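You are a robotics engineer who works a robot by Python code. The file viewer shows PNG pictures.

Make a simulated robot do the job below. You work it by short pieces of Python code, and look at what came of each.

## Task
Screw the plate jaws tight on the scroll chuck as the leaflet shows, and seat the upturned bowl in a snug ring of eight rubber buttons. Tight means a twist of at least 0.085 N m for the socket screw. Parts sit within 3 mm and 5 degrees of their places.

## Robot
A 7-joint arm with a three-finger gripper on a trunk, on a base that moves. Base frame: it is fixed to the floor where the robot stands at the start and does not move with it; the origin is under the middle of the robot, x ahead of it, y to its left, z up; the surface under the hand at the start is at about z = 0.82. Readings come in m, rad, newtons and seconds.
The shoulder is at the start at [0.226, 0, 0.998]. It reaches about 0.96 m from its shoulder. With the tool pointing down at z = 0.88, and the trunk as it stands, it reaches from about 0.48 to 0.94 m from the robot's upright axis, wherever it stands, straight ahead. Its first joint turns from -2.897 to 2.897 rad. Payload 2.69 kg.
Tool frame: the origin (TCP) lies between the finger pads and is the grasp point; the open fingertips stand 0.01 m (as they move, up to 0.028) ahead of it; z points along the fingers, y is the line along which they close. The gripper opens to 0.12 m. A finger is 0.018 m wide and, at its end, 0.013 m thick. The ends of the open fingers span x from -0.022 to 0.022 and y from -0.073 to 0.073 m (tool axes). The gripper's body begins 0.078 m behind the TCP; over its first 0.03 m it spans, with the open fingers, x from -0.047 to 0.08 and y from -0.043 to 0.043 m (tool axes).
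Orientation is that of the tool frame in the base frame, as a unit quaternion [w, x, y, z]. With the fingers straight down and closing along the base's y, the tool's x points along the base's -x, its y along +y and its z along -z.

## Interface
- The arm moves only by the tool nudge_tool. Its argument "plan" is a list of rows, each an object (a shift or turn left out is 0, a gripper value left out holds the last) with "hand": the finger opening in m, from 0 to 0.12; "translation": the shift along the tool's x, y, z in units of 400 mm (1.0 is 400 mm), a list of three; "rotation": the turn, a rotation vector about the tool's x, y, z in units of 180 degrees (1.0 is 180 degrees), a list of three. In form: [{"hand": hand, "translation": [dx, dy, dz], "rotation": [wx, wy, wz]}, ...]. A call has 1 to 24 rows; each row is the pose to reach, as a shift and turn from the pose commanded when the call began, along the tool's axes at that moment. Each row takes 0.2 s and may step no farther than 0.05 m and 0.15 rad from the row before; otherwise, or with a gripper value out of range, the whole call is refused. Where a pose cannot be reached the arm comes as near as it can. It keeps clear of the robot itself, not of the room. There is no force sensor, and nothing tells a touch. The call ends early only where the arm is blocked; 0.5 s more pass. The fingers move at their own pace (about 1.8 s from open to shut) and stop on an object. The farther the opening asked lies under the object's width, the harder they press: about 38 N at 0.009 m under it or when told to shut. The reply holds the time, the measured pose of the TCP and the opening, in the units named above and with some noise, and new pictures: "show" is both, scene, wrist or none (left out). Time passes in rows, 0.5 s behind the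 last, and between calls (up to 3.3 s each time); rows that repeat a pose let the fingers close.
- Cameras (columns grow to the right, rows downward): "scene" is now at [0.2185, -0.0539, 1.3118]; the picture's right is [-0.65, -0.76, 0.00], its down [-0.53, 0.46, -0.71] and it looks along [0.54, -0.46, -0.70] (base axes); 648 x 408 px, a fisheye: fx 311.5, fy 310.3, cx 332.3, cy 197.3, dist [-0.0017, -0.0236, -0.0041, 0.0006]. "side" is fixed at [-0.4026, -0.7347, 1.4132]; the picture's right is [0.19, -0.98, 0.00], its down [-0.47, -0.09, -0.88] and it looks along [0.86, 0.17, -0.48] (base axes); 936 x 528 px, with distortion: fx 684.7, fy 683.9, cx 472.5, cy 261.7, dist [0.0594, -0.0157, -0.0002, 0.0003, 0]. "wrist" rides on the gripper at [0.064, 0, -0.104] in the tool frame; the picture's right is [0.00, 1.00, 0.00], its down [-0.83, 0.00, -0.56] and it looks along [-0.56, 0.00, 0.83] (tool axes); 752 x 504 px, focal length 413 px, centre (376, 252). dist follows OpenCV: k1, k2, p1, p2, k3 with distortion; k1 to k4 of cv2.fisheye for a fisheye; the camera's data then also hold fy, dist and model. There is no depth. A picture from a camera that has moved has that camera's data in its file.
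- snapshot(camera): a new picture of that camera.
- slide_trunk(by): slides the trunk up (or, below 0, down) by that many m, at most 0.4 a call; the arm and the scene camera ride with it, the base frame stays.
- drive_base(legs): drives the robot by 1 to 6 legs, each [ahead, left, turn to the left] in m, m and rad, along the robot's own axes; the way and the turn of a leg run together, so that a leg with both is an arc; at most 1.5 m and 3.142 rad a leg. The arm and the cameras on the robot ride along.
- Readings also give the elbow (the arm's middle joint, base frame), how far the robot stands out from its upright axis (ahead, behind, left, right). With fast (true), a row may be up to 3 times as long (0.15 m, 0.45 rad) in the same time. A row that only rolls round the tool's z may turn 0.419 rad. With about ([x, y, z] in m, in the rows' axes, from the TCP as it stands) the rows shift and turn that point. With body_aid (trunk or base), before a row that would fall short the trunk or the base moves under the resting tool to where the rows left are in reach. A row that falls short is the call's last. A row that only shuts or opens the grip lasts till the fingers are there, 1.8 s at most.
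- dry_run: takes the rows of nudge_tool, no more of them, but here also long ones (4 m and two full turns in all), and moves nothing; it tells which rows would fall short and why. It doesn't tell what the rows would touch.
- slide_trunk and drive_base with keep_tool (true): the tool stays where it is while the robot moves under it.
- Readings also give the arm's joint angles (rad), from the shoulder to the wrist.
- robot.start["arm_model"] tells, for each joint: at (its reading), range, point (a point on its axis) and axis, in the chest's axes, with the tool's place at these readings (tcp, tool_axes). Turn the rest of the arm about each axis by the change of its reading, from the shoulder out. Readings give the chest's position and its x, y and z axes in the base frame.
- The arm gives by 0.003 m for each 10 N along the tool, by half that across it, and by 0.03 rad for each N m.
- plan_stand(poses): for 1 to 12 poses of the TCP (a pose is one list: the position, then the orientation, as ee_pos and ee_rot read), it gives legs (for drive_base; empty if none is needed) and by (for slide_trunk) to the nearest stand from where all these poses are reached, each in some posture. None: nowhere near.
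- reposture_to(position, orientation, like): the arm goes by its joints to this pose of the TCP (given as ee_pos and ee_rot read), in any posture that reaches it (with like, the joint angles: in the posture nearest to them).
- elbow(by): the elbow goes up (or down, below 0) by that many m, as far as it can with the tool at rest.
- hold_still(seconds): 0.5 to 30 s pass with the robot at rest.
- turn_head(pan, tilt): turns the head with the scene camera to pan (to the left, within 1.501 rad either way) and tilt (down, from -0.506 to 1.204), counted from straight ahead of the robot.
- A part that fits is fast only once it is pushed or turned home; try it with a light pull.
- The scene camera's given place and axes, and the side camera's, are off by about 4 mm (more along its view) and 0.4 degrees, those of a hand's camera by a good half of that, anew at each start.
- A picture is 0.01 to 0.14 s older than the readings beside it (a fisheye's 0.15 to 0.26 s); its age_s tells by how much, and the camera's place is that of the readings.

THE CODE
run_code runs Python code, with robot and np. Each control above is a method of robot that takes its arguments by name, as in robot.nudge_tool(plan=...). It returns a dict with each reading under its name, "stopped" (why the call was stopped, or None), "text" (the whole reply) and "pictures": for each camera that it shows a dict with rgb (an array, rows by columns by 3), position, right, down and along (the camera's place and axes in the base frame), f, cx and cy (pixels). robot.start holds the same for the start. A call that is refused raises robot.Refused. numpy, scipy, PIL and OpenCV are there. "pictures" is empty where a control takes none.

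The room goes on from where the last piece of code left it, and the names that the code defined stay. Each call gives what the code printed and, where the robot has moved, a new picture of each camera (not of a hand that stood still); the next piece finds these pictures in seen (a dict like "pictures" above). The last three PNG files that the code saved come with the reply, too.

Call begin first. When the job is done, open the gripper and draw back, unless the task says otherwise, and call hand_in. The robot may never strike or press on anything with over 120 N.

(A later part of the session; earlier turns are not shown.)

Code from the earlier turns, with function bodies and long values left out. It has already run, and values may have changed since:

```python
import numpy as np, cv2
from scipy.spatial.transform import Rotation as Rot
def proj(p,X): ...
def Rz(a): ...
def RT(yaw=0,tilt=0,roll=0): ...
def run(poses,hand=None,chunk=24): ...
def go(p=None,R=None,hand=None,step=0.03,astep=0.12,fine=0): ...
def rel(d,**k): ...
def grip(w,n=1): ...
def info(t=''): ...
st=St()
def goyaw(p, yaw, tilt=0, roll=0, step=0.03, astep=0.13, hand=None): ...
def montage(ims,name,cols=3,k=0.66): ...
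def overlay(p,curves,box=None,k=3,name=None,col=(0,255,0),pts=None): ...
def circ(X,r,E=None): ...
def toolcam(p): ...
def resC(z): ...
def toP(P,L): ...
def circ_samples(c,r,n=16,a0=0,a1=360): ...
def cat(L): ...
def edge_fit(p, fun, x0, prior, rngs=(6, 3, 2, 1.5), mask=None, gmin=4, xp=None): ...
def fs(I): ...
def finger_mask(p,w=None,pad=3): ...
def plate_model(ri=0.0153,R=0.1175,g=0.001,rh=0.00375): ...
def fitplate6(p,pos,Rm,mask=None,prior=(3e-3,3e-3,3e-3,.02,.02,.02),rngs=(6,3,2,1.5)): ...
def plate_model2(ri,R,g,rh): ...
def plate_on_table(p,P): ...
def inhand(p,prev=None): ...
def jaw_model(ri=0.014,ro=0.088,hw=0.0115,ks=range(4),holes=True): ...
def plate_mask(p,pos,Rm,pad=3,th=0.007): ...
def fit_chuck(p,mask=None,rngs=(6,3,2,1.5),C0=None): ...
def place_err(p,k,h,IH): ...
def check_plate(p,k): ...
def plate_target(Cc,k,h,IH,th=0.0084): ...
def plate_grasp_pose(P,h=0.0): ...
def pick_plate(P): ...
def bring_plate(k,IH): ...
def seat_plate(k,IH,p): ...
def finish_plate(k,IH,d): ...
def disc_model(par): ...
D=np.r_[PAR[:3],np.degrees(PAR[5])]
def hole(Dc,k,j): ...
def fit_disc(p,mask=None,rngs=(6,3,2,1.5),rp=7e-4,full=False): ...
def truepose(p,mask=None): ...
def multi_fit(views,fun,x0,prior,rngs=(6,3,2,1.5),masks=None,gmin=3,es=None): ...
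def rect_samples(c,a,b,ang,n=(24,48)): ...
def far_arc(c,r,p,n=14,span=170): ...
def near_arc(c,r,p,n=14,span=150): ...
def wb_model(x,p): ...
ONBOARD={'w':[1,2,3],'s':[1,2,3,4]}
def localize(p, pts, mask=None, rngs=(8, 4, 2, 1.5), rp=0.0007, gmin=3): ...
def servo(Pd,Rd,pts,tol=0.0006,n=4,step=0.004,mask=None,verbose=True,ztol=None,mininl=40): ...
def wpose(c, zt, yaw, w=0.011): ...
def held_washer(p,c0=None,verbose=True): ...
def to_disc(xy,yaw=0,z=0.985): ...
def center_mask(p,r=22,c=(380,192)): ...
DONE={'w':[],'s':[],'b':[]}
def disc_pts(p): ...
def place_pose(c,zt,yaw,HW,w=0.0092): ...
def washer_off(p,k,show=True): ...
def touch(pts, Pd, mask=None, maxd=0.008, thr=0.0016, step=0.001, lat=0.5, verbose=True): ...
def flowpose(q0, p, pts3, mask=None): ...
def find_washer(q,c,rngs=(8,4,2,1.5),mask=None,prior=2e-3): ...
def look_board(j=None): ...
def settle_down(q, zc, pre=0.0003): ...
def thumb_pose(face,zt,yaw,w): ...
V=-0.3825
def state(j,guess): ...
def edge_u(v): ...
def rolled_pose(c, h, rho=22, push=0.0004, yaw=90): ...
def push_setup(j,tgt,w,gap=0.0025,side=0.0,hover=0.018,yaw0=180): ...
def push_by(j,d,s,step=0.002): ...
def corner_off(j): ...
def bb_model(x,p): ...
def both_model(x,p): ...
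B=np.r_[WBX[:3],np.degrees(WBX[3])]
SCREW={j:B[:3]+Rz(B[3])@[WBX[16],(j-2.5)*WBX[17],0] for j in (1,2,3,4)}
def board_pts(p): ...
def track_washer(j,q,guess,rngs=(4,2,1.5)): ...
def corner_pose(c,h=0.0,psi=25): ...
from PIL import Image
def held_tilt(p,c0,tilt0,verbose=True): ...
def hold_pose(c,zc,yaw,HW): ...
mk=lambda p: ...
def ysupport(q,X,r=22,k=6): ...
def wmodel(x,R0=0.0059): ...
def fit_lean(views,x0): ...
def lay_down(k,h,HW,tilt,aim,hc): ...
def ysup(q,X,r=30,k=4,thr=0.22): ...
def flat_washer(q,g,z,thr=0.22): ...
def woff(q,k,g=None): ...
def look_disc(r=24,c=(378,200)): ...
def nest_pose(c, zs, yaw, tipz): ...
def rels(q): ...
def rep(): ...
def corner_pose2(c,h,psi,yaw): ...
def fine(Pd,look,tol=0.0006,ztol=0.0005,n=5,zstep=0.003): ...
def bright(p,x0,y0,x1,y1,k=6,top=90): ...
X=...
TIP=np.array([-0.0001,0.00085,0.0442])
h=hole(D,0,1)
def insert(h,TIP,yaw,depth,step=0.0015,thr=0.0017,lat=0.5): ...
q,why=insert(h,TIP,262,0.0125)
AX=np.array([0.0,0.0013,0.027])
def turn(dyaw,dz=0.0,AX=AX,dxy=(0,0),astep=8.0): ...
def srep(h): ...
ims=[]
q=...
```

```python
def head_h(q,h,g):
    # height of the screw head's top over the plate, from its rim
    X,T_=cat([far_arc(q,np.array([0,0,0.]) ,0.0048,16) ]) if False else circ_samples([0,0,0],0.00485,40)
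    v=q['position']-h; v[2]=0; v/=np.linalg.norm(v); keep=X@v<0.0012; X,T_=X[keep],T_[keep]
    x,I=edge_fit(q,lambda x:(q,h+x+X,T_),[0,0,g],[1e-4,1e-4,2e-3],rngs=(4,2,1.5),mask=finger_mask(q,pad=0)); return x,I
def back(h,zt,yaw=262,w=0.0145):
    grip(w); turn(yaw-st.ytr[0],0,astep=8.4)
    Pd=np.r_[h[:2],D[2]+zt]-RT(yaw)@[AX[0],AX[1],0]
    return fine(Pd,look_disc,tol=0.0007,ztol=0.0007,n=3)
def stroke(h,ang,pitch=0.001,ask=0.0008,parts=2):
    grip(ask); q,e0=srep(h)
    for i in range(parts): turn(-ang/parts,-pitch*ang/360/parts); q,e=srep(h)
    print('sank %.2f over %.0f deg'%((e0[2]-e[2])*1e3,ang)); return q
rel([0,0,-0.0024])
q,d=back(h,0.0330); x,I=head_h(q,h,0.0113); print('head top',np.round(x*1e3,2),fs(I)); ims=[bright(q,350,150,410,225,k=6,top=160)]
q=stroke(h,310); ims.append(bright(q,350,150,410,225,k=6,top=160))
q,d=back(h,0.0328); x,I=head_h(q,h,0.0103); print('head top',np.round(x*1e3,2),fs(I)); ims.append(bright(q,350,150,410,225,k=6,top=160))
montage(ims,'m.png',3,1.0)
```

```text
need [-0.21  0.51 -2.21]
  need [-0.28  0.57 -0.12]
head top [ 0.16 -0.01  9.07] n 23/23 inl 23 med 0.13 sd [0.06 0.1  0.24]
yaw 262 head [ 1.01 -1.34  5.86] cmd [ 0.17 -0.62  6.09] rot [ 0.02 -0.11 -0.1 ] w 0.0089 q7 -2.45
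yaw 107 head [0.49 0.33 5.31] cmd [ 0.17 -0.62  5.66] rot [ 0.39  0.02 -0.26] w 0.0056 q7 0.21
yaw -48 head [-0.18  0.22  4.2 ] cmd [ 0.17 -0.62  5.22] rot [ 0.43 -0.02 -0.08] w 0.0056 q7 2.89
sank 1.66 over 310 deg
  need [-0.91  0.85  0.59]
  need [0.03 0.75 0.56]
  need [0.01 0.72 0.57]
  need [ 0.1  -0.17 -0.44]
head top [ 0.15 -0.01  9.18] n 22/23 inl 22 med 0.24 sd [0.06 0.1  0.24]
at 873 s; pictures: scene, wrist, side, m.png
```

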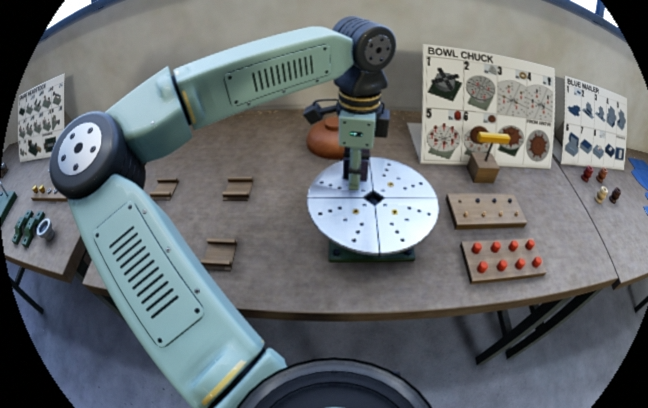

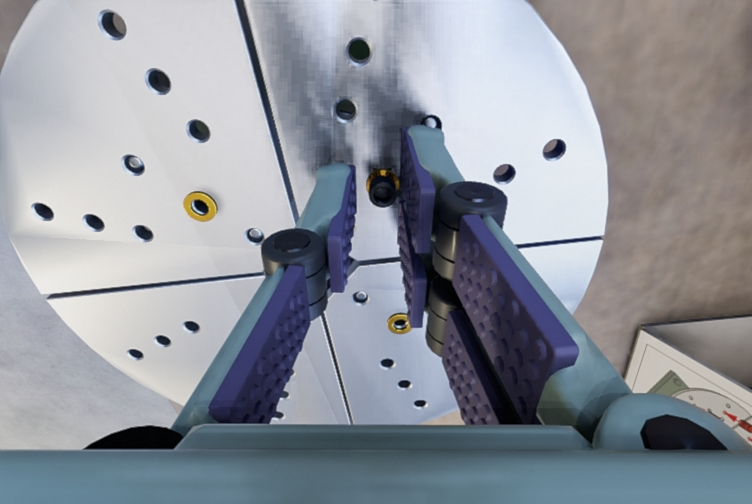

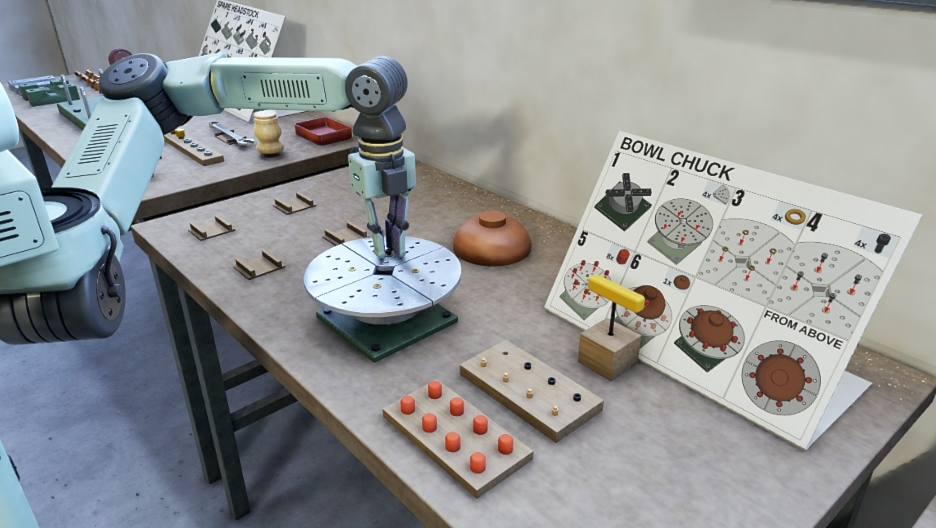

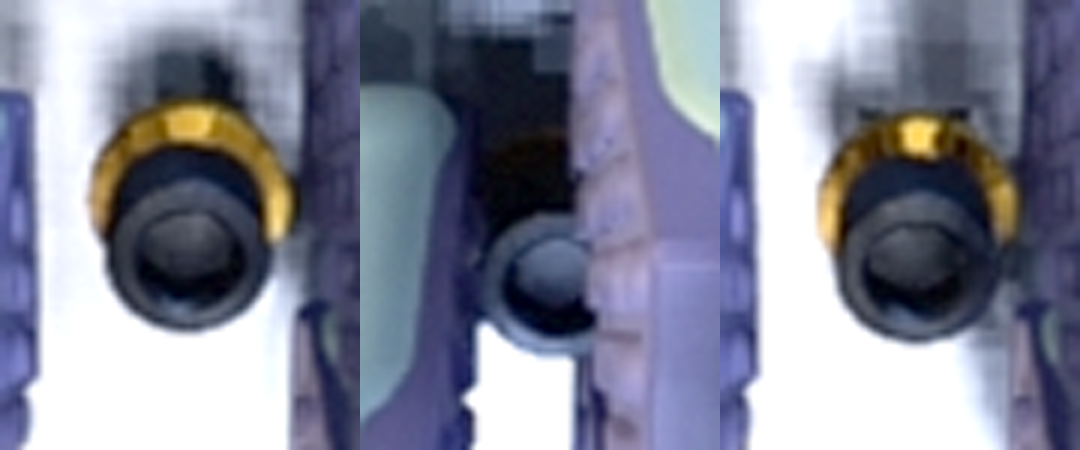

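```python
rel([0,0,0.008],step=0.003); grip(0.024)
def head_views(yaws=(262,172,82,-8)):
    V=[]
    for y in yaws:
        turn(y-st.ytr[0],0,astep=8.4); V.append(look_disc())
    return V
V=head_views()
def head_fit(V,h,g,r0=0.00485):
    def mk_(q):
        X,T_=circ_samples([0,0,0],1.0,48); v=q['position']-h; v[2]=0; v/=np.linalg.norm(v); keep=X@v<0.15; return X[keep],T_[keep]
    out=[]
    for q in V:
        X,T_=mk_(q); x,I=edge_fit(q,lambda x:(q,h+[x[0],x[1],g]+X*x[2],T_),[0,0,r0],[2e-3,2e-3,3e-4],rngs=(5,2,1.5),mask=finger_mask(q,pad=0)); out.append((h+[x[0],x[1],g],q['position'],x[2],I['inl']))
    A=np.zeros((3,3)); b=np.zeros(3)
    for P,O,r,n in out:
        d=(P-O)/np.linalg.norm(P-O); M=np.eye(3)-np.outer(d,d); A+=M; b+=M@P
    X=np.linalg.solve(A,b); print('head top centre',np.round((X-h)*1e3,2),'r',np.round([o[2]*1e3 for o in out],2),[o[3] for o in out]); return X
X=head_fit(V,h,0.010); X=head_fit(V,h,X[2]-h[2])
ims=[]
for q in V:
    u=proj(q,X).astype(int); ims.append(bright(q,u[0]-22,u[1]-30,u[0]+22,u[1]+20,k=9,top=130))
montage(ims,'m.png',4,1.0)
```

```text
Traceback (most recent call last):
  File "code121", line 7, in <module>
    V=head_views()
  File "code121", line 5, in head_views
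    turn(y-st.ytr[0],0,astep=8.4); V.append(look_disc())
    ~~~~^^^^^^^^^^^^^^^^^^^^^^^^^
  File "code118", line 8, in turn
    r=run(poses); st.ytr=(y0+dyaw,)+tuple(st.ytr[1:]); return r
UnboundLocalError: cannot access local variable 'r' where it is not associated with a value
at 875 s; pictures: scene, wrist, side
```

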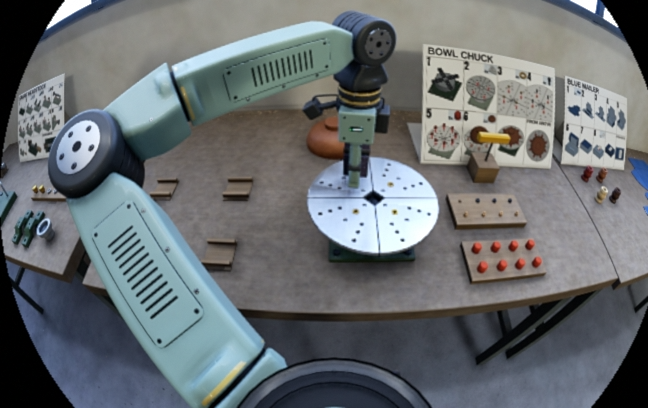

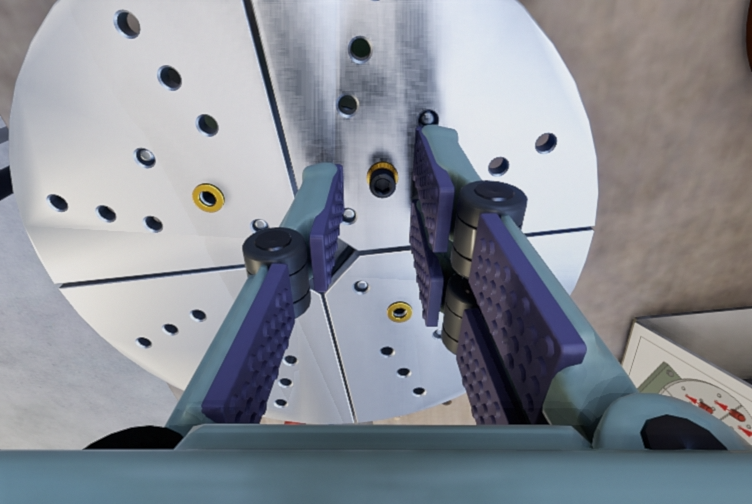

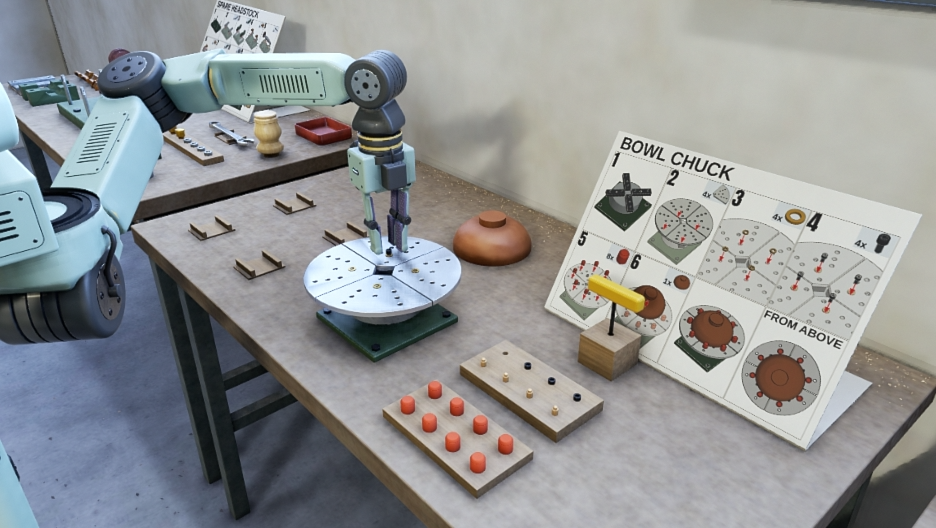

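```python
def turn(dyaw,dz=0.0,AX=AX,dxy=(0,0),astep=8.0):
    y0=st.ytr[0]; a0=st.cp+st.cR@AX; R0=st.cR.copy(); n=int(np.ceil(abs(dyaw)/astep)); poses=[]
    if n==0: return
    for i in range(1,n+1):
        R=Rz(dyaw*i/n)@R0; poses.append((a0+np.array([dxy[0],dxy[1],dz])*i/n-R@AX,R))
    r=run(poses); st.ytr=(y0+dyaw,)+tuple(st.ytr[1:]); return r
V=head_views()
def head_fit(V,h,g,r0=0.00485):
    def mk_(q):
        X,T_=circ_samples([0,0,0],1.0,48); v=q['position']-h; v[2]=0; v/=np.linalg.norm(v); keep=X@v<0.15; return X[keep],T_[keep]
    out=[]
    for q in V:
        X,T_=mk_(q); x,I=edge_fit(q,lambda x:(q,h+[x[0],x[1],g]+X*x[2],T_),[0,0,r0],[2e-3,2e-3,3e-4],rngs=(5,2,1.5),mask=finger_mask(q,pad=0)); out.append((h+[x[0],x[1],g],q['position'],x[2],I['inl']))
    A=np.zeros((3,3)); b=np.zeros(3)
    for P,O,r,n in out:
        d=(P-O)/np.linalg.norm(P-O); M=np.eye(3)-np.outer(d,d); A+=M; b+=M@P
    X=np.linalg.solve(A,b); print('head top centre',np.round((X-h)*1e3,2),'r',np.round([o[2]*1e3 for o in out],2),[o[3] for o in out]); return X
X=head_fit(V,h,0.010); X=head_fit(V,h,X[2]-h[2])
ims=[]
for q in V:
    u=proj(q,X).astype(int); ims.append(bright(q,u[0]-22,u[1]-30,u[0]+22,u[1]+20,k=9,top=130))
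montage(ims,'m.png',4,1.0)
```

```text
head top centre [ 0.18  0.41 10.2 ] r [4.78 4.78 4.76 4.75] [26, 26, 26, 26]
head top centre [ 0.18  0.41 10.2 ] r [4.77 4.77 4.75 4.74] [26, 26, 26, 26]
at 885 s; pictures: scene, wrist, side, m.png
```

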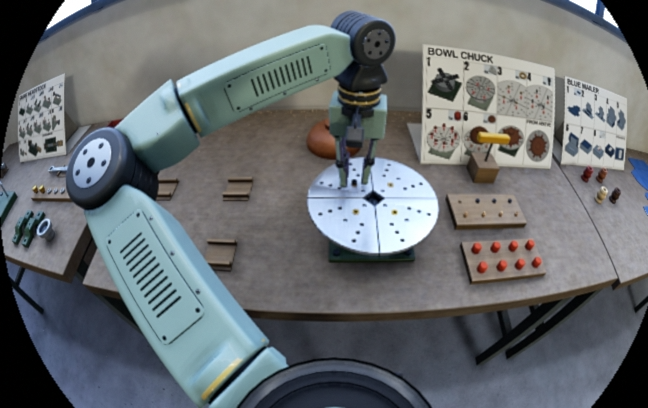

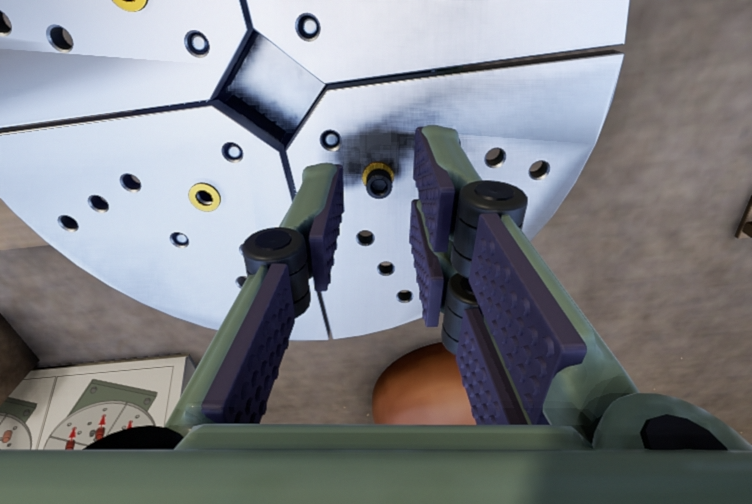

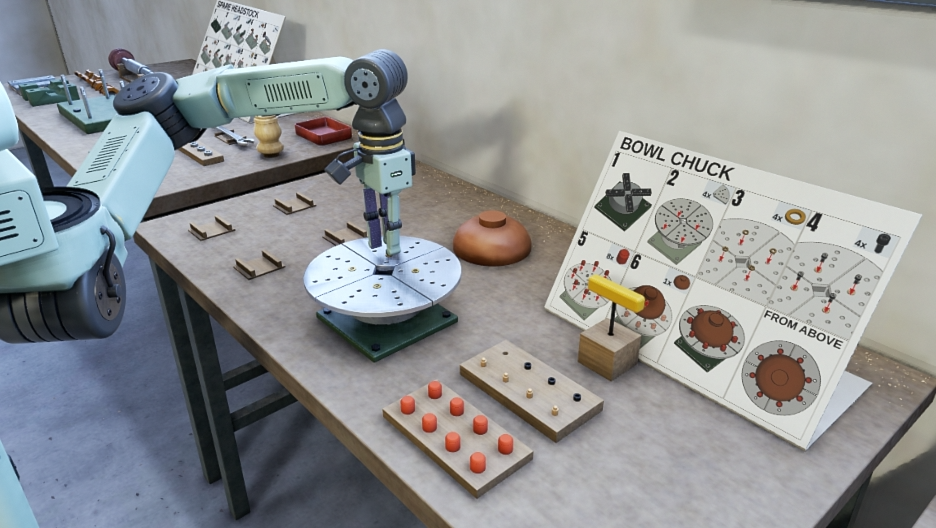

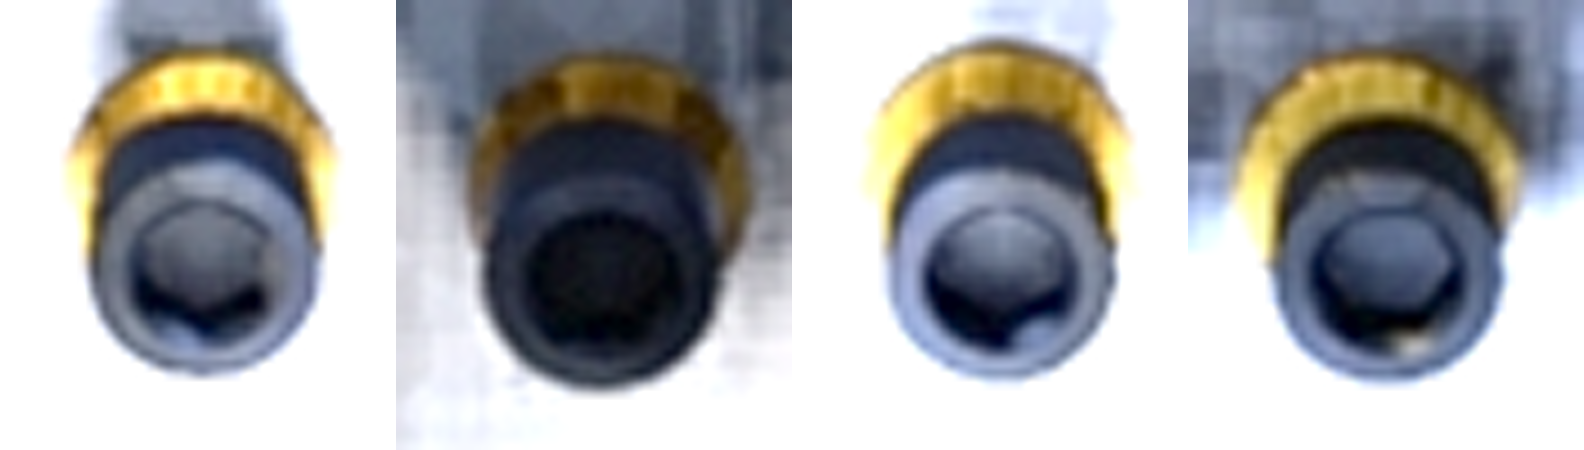

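```python
AX=np.array([-0.00025,0.00145,0.027]); turn.__defaults__=(0.0,AX,(0,0),8.0)
hs=np.r_[X[:2],h[2]]
turn(262-st.ytr[0],0,astep=8.4); grip(0.0145); rel([0,0,-0.006],step=0.003)
Pd=np.r_[hs[:2],D[2]+0.0325]-RT(262)@[AX[0],AX[1],0]; q,d=fine(Pd,look_disc,tol=0.00055,ztol=0.0007,n=4)
q=stroke(hs,310)
grip(0.0145); rel([0,0,0.009],step=0.003); grip(0.024)
V=head_views((-8,82,172,262)); X=head_fit(V,h,0.009); X=head_fit(V,h,X[2]-h[2])
ims=[]
for q in V[::-1]:
    u=proj(q,X).astype(int); ims.append(bright(q,u[0]-22,u[1]-30,u[0]+22,u[1]+20,k=9,top=130))
montage(ims,'m.png',4,1.0)
```

```text
need [ 0.41 -0.75 -3.28]
  need [-0.66  0.74 -0.01]
  need [ 0.38  0.65 -0.11]
  need [ 0.43 -0.16  0.03]
yaw 262 head [ 0.08 -0.    5.08] cmd [-0.55  1.16  5.42] rot [ 0.03 -0.14  0.16] w 0.006 q7 -2.46
yaw 107 head [0.14 0.18 4.79] cmd [-0.55  1.16  4.99] rot [-0.1  -0.22 -0.37] w 0.0054 q7 0.21
yaw -48 head [-0.02 -0.32  3.81] cmd [-0.55  1.16  4.56] rot [ 0.04 -0.2  -0.54] w 0.0054 q7 2.90
sank 1.27 over 310 deg
head top centre [0.19 0.42 9.2 ] r [4.77 4.78 4.79 4.84] [26, 26, 25, 27]
head top centre [0.19 0.42 9.2 ] r [4.77 4.77 4.78 4.84] [26, 26, 25, 27]
at 922 s; pictures: scene, wrist, side, m.png
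```

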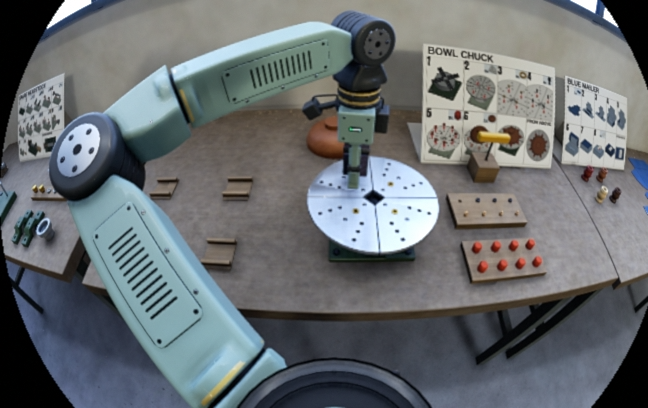

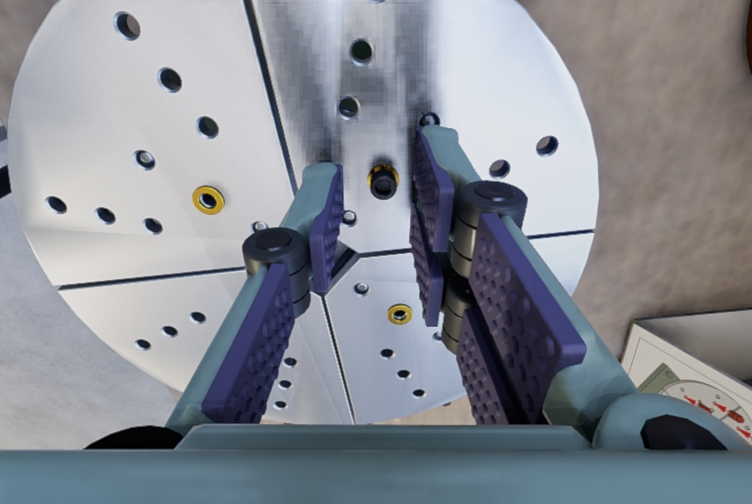

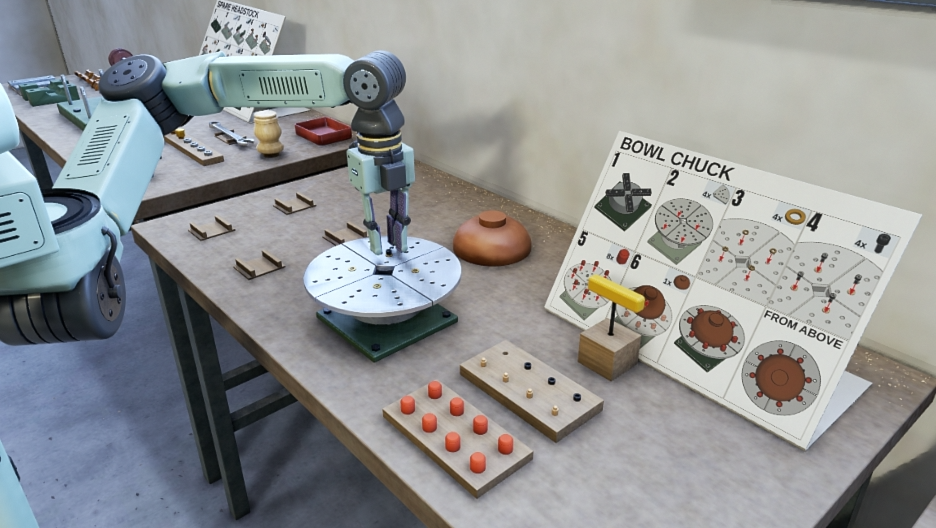

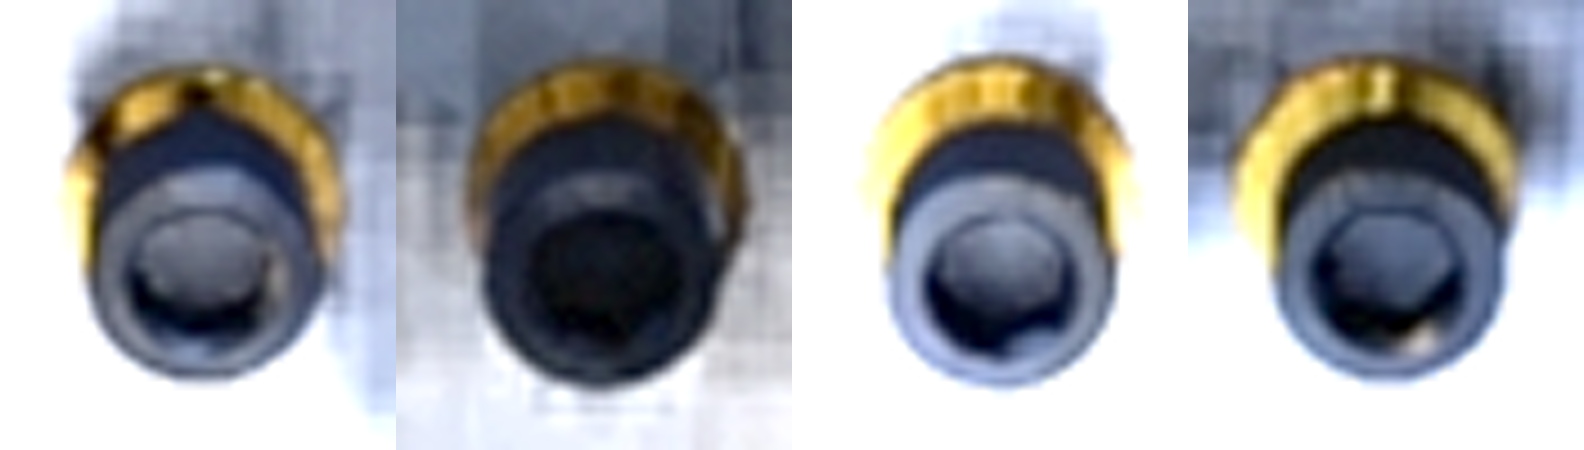

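```python
def finger_stroke(hs,zt,ang=310):
    turn(262-st.ytr[0],0,astep=8.4)
    if abs(st.w-0.0145)>0.0015: grip(0.0145)
    Pd=np.r_[hs[:2],D[2]+zt]-RT(262)@[AX[0],AX[1],0]; q,d=fine(Pd,look_disc,tol=0.00055,ztol=0.0007,n=6,zstep=0.006)
    q=stroke(hs,ang); grip(0.0145)
def measure(h,g,yaws=(-8,82,172,262),up=0.009,show=True):
    rel([0,0,up],step=0.003); grip(0.024)
    V=head_views(yaws); X=head_fit(V,h,g); X=head_fit(V,h,X[2]-h[2])
    if show:
        ims=[]
        for q in V[::-1]:
            u=proj(q,X).astype(int); ims.append(bright(q,u[0]-22,u[1]-30,u[0]+22,u[1]+20,k=9,top=130))
        montage(ims,'m.png',4,1.0)
    return X,V
finger_stroke(hs,0.0322)
X,V=measure(h,0.0083)
SCR={0:X}; SV={0:V}
# reference on the board
rel([0,0,0.03],step=0.01); c=np.array(SCREW[3]); goyaw(np.array([c[0],c[1],0.985]),180,0,0,step=0.03)
go(np.r_[c[:2],B[2]+0.045]-RT(180)@[AX[0],AX[1],0],RT(180),step=0.015)
Vb=[]
for y in (180,90,0):
    turn(y-st.ytr[0]); Vb.append(look_board())
Xb=head_fit(Vb,c,0.006); Xb=head_fit([Vb[0],Vb[2]],c,0.006)
```

```text
need [ 0.52 -0.83 -8.46]
  need [ 0.34  0.39 -2.92]
  need [ 0.37 -0.9   0.46]
  need [0.42 0.03 0.33]
yaw 262 head [0.12 0.19 4.56] cmd [-0.19  0.22  4.64] rot [ 0.19 -0.29  0.07] w 0.0067 q7 -2.46
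yaw 107 head [0.15 0.14 4.13] cmd [-0.19  0.22  4.21] rot [ 0.25 -0.16 -0.45] w 0.0061 q7 0.21
yaw -48 head [-0.02 -0.28  3.12] cmd [-0.19  0.22  3.78] rot [ 0.07 -0.08 -0.09] w 0.0054 q7 2.89
sank 1.44 over 310 deg
head top centre [0.2  0.37 8.36] r [4.8  4.8  4.77 4.76] [27, 26, 26, 25]
head top centre [0.2  0.37 8.36] r [4.8  4.8  4.77 4.76] [27, 26, 26, 25]
head top centre [0.01 0.06 5.86] r [4.8  4.87 4.95] [26, 26, 26]
head top centre [-0.01  0.1   5.96] r [4.8  4.95] [26, 26]
at 965 s; pictures: scene, wrist, side, m.png
```

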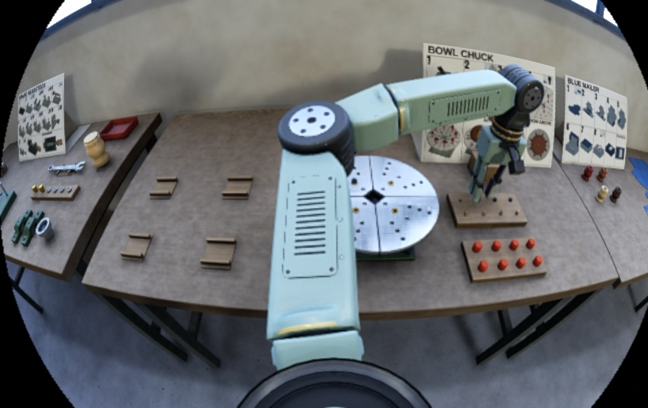

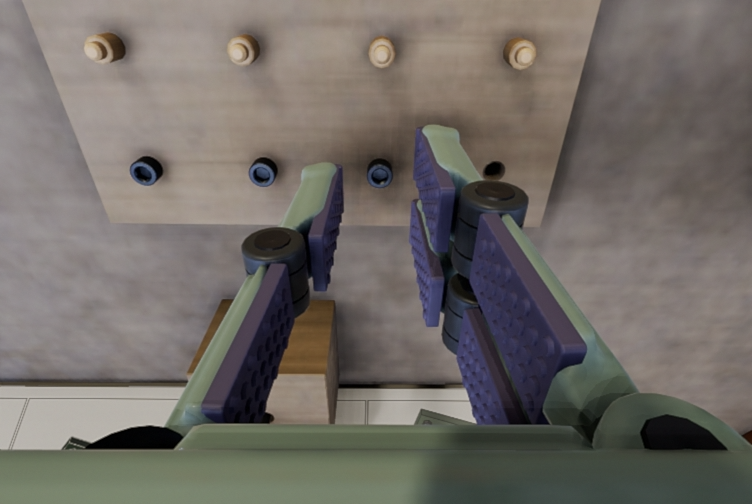

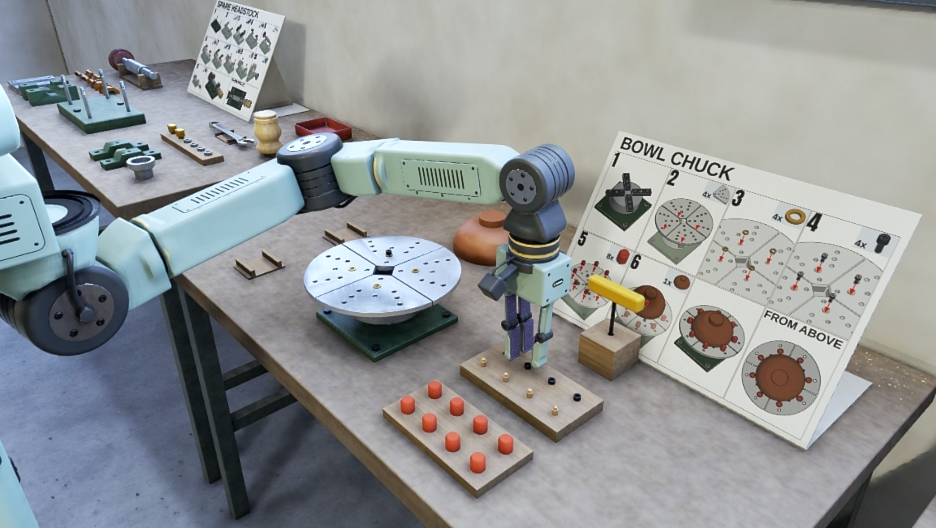

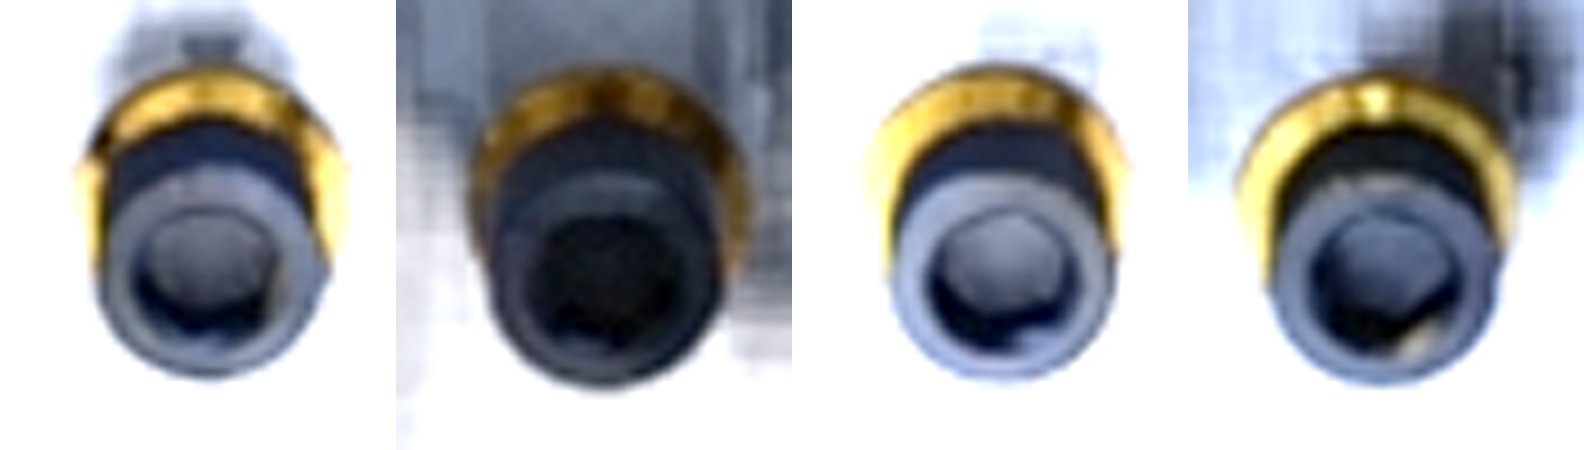

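```python
def tip_fit(p,zt,show=None):
    tc=toolcam(p); a=np.radians(np.arange(-100,30,8.0)); X=np.c_[np.cos(a),np.sin(a),0*a]*0.00262; T_=np.c_[-np.sin(a),np.cos(a),0*a]
    best=None
    for x0 in (-0.001,0,0.001):
        x,I=edge_fit(tc,lambda x:(tc,np.r_[x,zt]+X,T_),[x0,0.001],[1.5e-3]*2,rngs=(3,2,1.5),gmin=10)
        if best is None or I['inl']>best[1]['inl']: best=(x,I)
    x,I=best; print('tip in hand',np.round(x*1e3,2),'z %.1f'%(zt*1e3),fs(I))
    return np.r_[x,zt],overlay(tc,[circ(np.r_[x,zt],0.00262)],(350,145,410,215),8)
def pick_screw(j):
    c=np.array(SCREW[j]); ONBOARD['s']=[i for i in ONBOARD['s'] if i!=j]
    P=lambda z:np.r_[c[:2],B[2]+z]-RT(180)@[AX[0],AX[1],0]
    goyaw(P(0.045),180,0,0,step=0.015,hand=0.0135); grip(0.0135)
    q,d=fine(P(0.0375),look_board,ztol=0.0012,n=4,zstep=0.008)
    rel([0,0,d[2]-0.0065],step=0.003); q,d=fine(P(0.0293),look_board,tol=0.0007,ztol=0.0006,n=4)
    grip(0.004); q=look_board(); z=(q['TR'].T@(c-q['TP']))[2]; print(st.w,np.round(q['TR'].T@(c-q['TP'])*1e3,2))
    rel([0,0,0.003],step=0.001); grip(0.0008); print('w',st.w)
    assert 0.005<st.w<0.0066
    rel([0,0,0.016],step=0.002); rel([0,0,0.02],step=0.005); q=look_board(); print('w',st.w)
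    T,im=tip_fit(q,z+0.014); montage([im,bright(q,350,145,410,215,k=8,top=140)],'m.png',2,1.0); return T
TIP=pick_screw(3)
```

```text
need [-0.67 -0.66 -7.76]
  need [-0.01  0.99 -0.32]
  need [ 0.05 -0.49 -1.3 ]
  need [ 0.03  0.42 -0.25]
  need [-0.15 -0.35 -0.14]
0.0053 [-0.26  1.93 30.52]
w 0.0053
w 0.0053
tip in hand [-0.77  0.76] z 44.5 n 17/17 inl 17 med 0.11 sd [0.09 0.1 ]
at 984 s; pictures: scene, wrist, side, m.png
```

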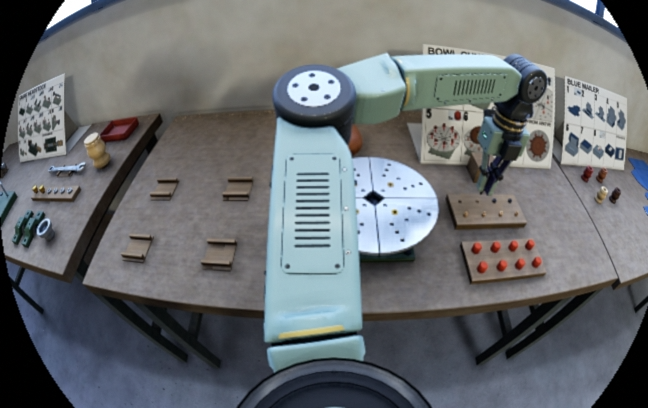

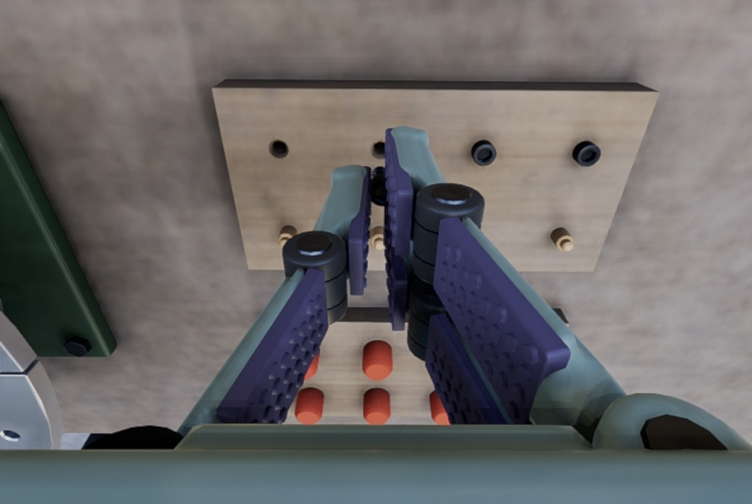

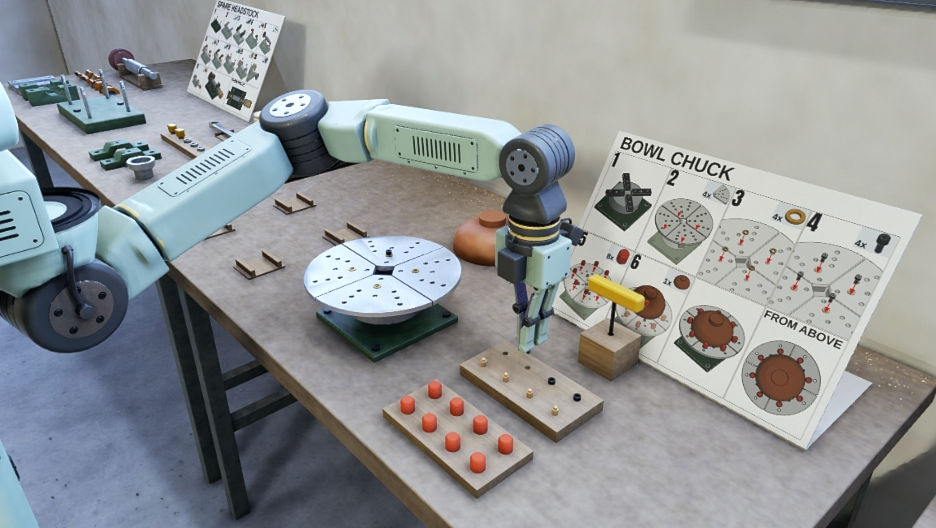

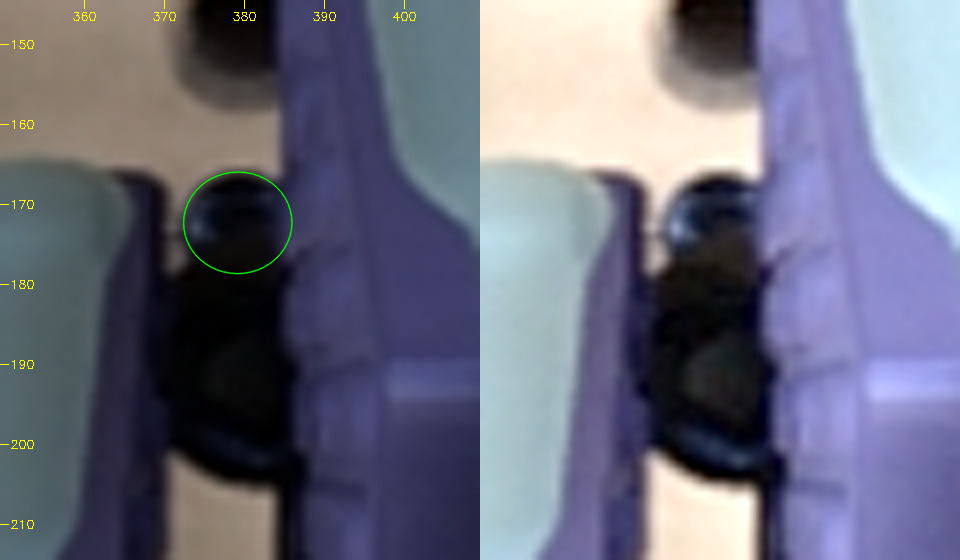

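```python
DONE.setdefault('s',[]); print(DONE)
k=2; h=hole(D,k,1)
rel([0,0,0.08],step=0.015)
Pd,Rd=hold_pose(h,D[2]+0.025,262,TIP); goyaw(Pd+[0.012,0,0],262,0,0,step=0.025)
q=look_disc(); 
try: c=woff(q,2)
except Exception as ex: print(ex)
cw=h+[-0.0013,0.0008,0]
Pd,Rd=hold_pose(cw,D[2]+0.005,262,TIP); go(Pd,Rd,step=0.006)
q,d=fine(Pd,look_disc,tol=0.0005,ztol=0.001,n=4); info()
overlay(q,[circ(cw+[0,0,0.0016],0.0033),circ(cw+[0,0,0.0016],0.006),circ(q['TP']+q['TR']@TIP,0.0026)],(340,130,420,220),8,'o.png')
```

```text
{'w': [0, 1, 2, 3], 's': [], 'b': []}
plate 2 washer off [-1.52  0.58] r 5.70 res 0.09
  need [ 0.43  0.5  -0.92]
  need [0.49 0.56 0.17]
  need [ 0.58 -0.44  0.23]
  need [0.08 0.48 0.67]
 p [ 0.5883 -0.1013  0.9567] err(mm) [1.21 0.06 0.31] yaw -98.17 z [-0.001  -0.0017 -1.    ] rerr [-0.1   0.06 -0.17] w 0.0053 q [-0.888  1.995  1.25   2.089  1.045  1.614 -2.704]
at 994 s; pictures: scene, wrist, side, o.png
```

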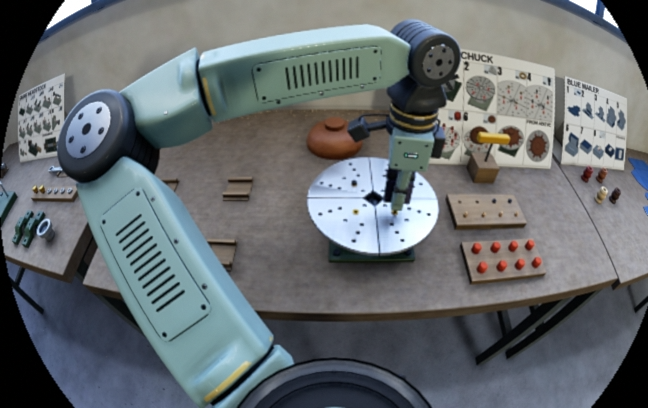

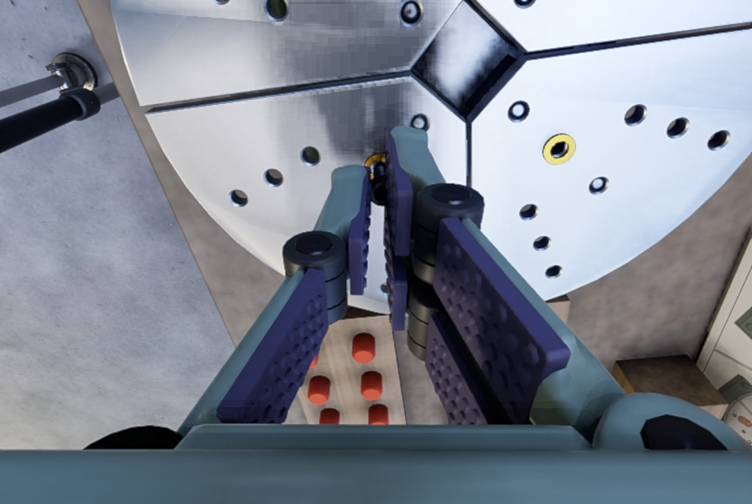

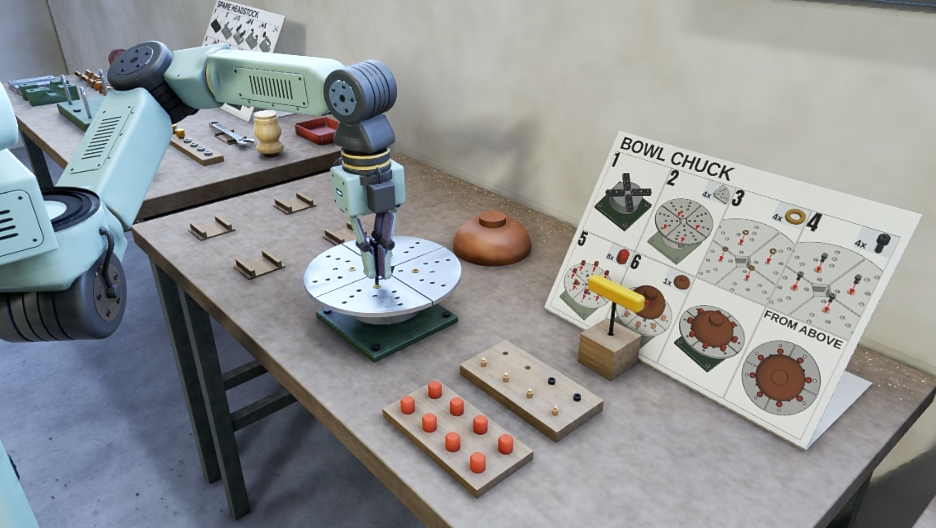

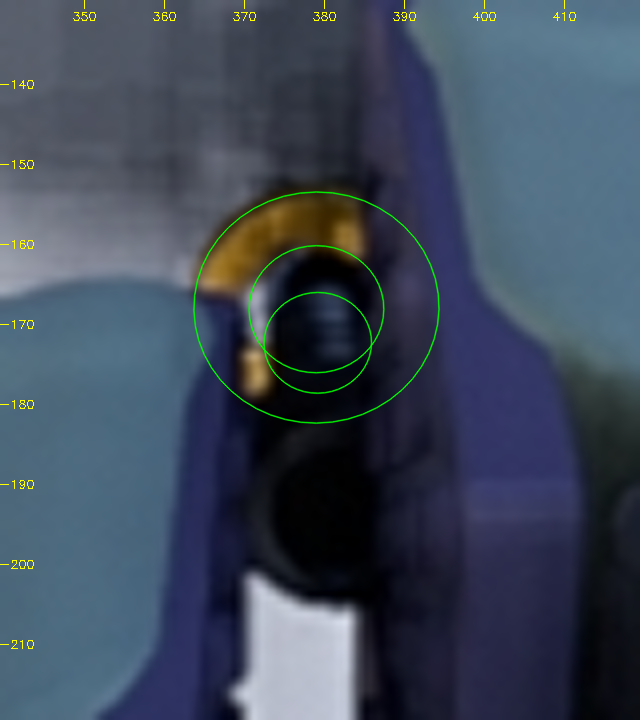

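```python
def tipe(q): 
    e=q['TP']+q['TR']@TIP-h; print('  tip',np.round(e*1e3,2)); return e
rel([0.0003,0,-0.0025],step=0.001); q=look_disc(); e=tipe(q)
for i in range(3):
    if e[2]<0.0011: break
    rel([0,0,-0.0008],step=0.001); q=look_disc(); e=tipe(q)
ims=[bright(q,350,145,410,215,k=7,top=200)]
rel([-e[0],-e[1],0],step=0.001); q=look_disc(); e=tipe(q); ims.append(bright(q,350,145,410,215,k=7,top=200))
q,why=insert(h,TIP,262,0.0105,step=0.0013); print(why); ims.append(bright(q,350,145,410,215,k=7,top=200))
montage(ims,'m.png',3,1.0)
```

```text
tip [-0.81  0.4   2.69]
  tip [-0.87  0.38  1.58]
  tip [-0.86  0.39  0.55]
  tip [0.17 0.42 0.53]
  tip [0.13 0.42 0.52] lag 0.00 w 0.0053
  tip [ 0.55  0.42 -0.93] lag -0.16 w 0.0053
  tip [ 0.54 -0.03 -1.95] lag 0.13 w 0.0053
  tip [ 0.52 -0.05 -3.04] lag 0.34 w 0.0053
  tip [ 0.01 -0.11 -5.46] lag -0.79 w 0.0053
  tip [ 0.01  0.82 -6.28] lag -0.31 w 0.0053
  tip [-1.07 -0.27 -7.21] lag 0.07 w 0.0053
  tip [-1.2  -0.66 -8.48] lag 0.09 w 0.0053
  tip [-1.21 -0.65 -8.51] lag 1.37 w 0.0053
  tip [-1.21 -0.63 -8.47] lag 2.70 w 0.0053
stop
at 1010 s; pictures: scene, wrist, side, m.png
```

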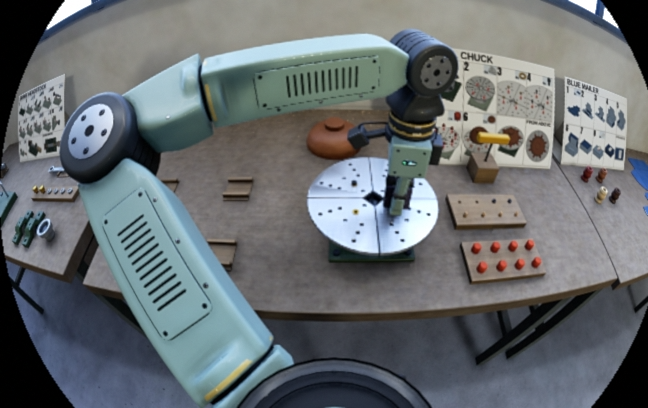

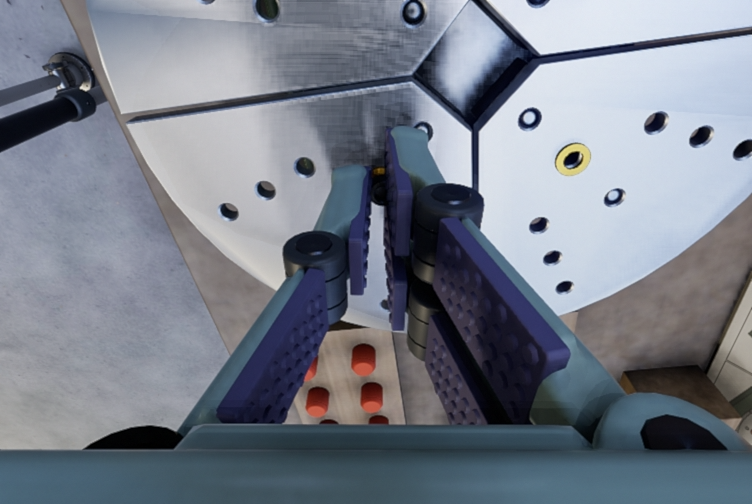

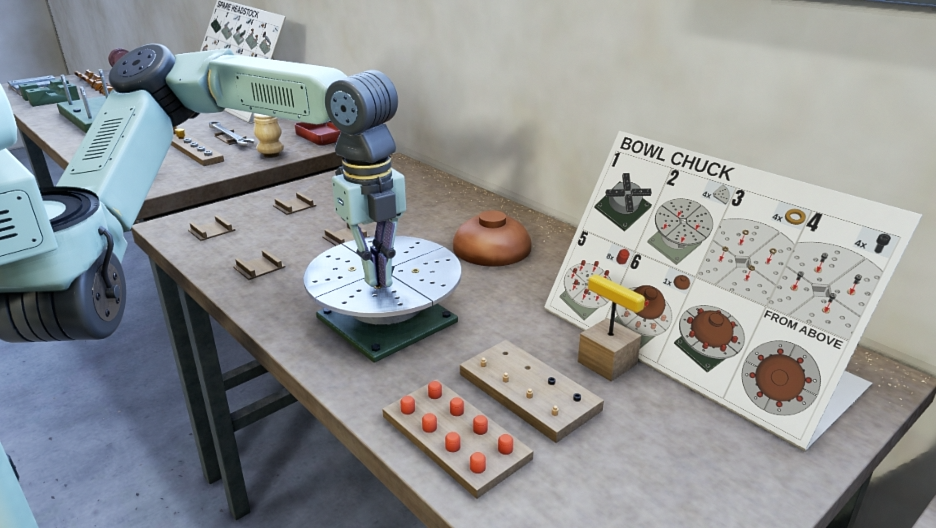

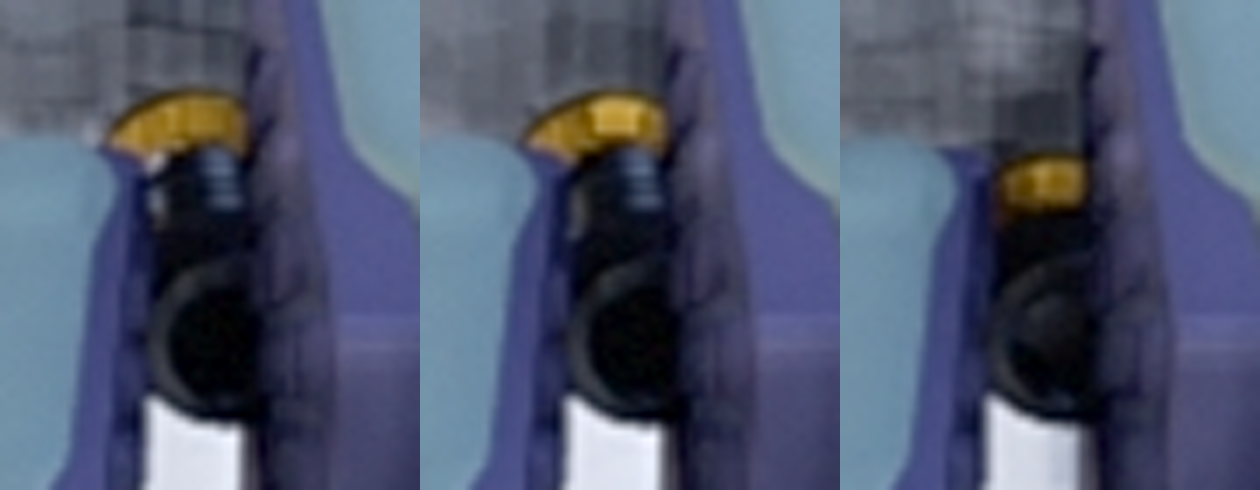

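```python
def start_thread(h):
    q,e0=srep(h); rel([0,0,0.0007])
    for i in range(2): turn(-155,-0.0003); q,e=srep(h)
    rel([0,0,0.0045],step=0.001); q,e2=srep(h); print('rose %.2f mm in the pull'%((e2[2]-e[2])*1e3))
    rel([0,0,-0.003],step=0.001); return e2[2]-e[2]<0.0006
ok=start_thread(h); print(ok)
if ok:
    grip(0.0145); X,V=measure(h,0.011,up=0.006)
```

```text
yaw 262 head [-0.46 -0.16  8.96] cmd [2.59 1.51 6.08] rot [-0.26  0.05 -0.33] w 0.0053 q7 -2.71
yaw 107 head [-0.05  0.09  8.35] cmd [2.59 1.51 6.48] rot [-0.19  0.25 -0.25] w 0.0053 q7 -0.06
yaw -48 head [-0.38 -0.37  8.15] cmd [2.59 1.51 6.18] rot [-0.33  0.41 -0.37] w 0.0053 q7 2.62
yaw -48 head [-0.36 -0.38  8.19] cmd [ 2.59  1.51 10.68] rot [-0.27  0.5  -0.34] w 0.0053 q7 2.62
rose 0.04 mm in the pull
True
head top centre [-0.11 -0.17 10.26] r [4.68 4.74 4.73 4.73] [26, 27, 27, 26]
head top centre [-0.11 -0.17 10.26] r [4.71 4.76 4.76 4.75] [26, 27, 27, 26]
at 1036 s; pictures: scene, wrist, side, m.png
```

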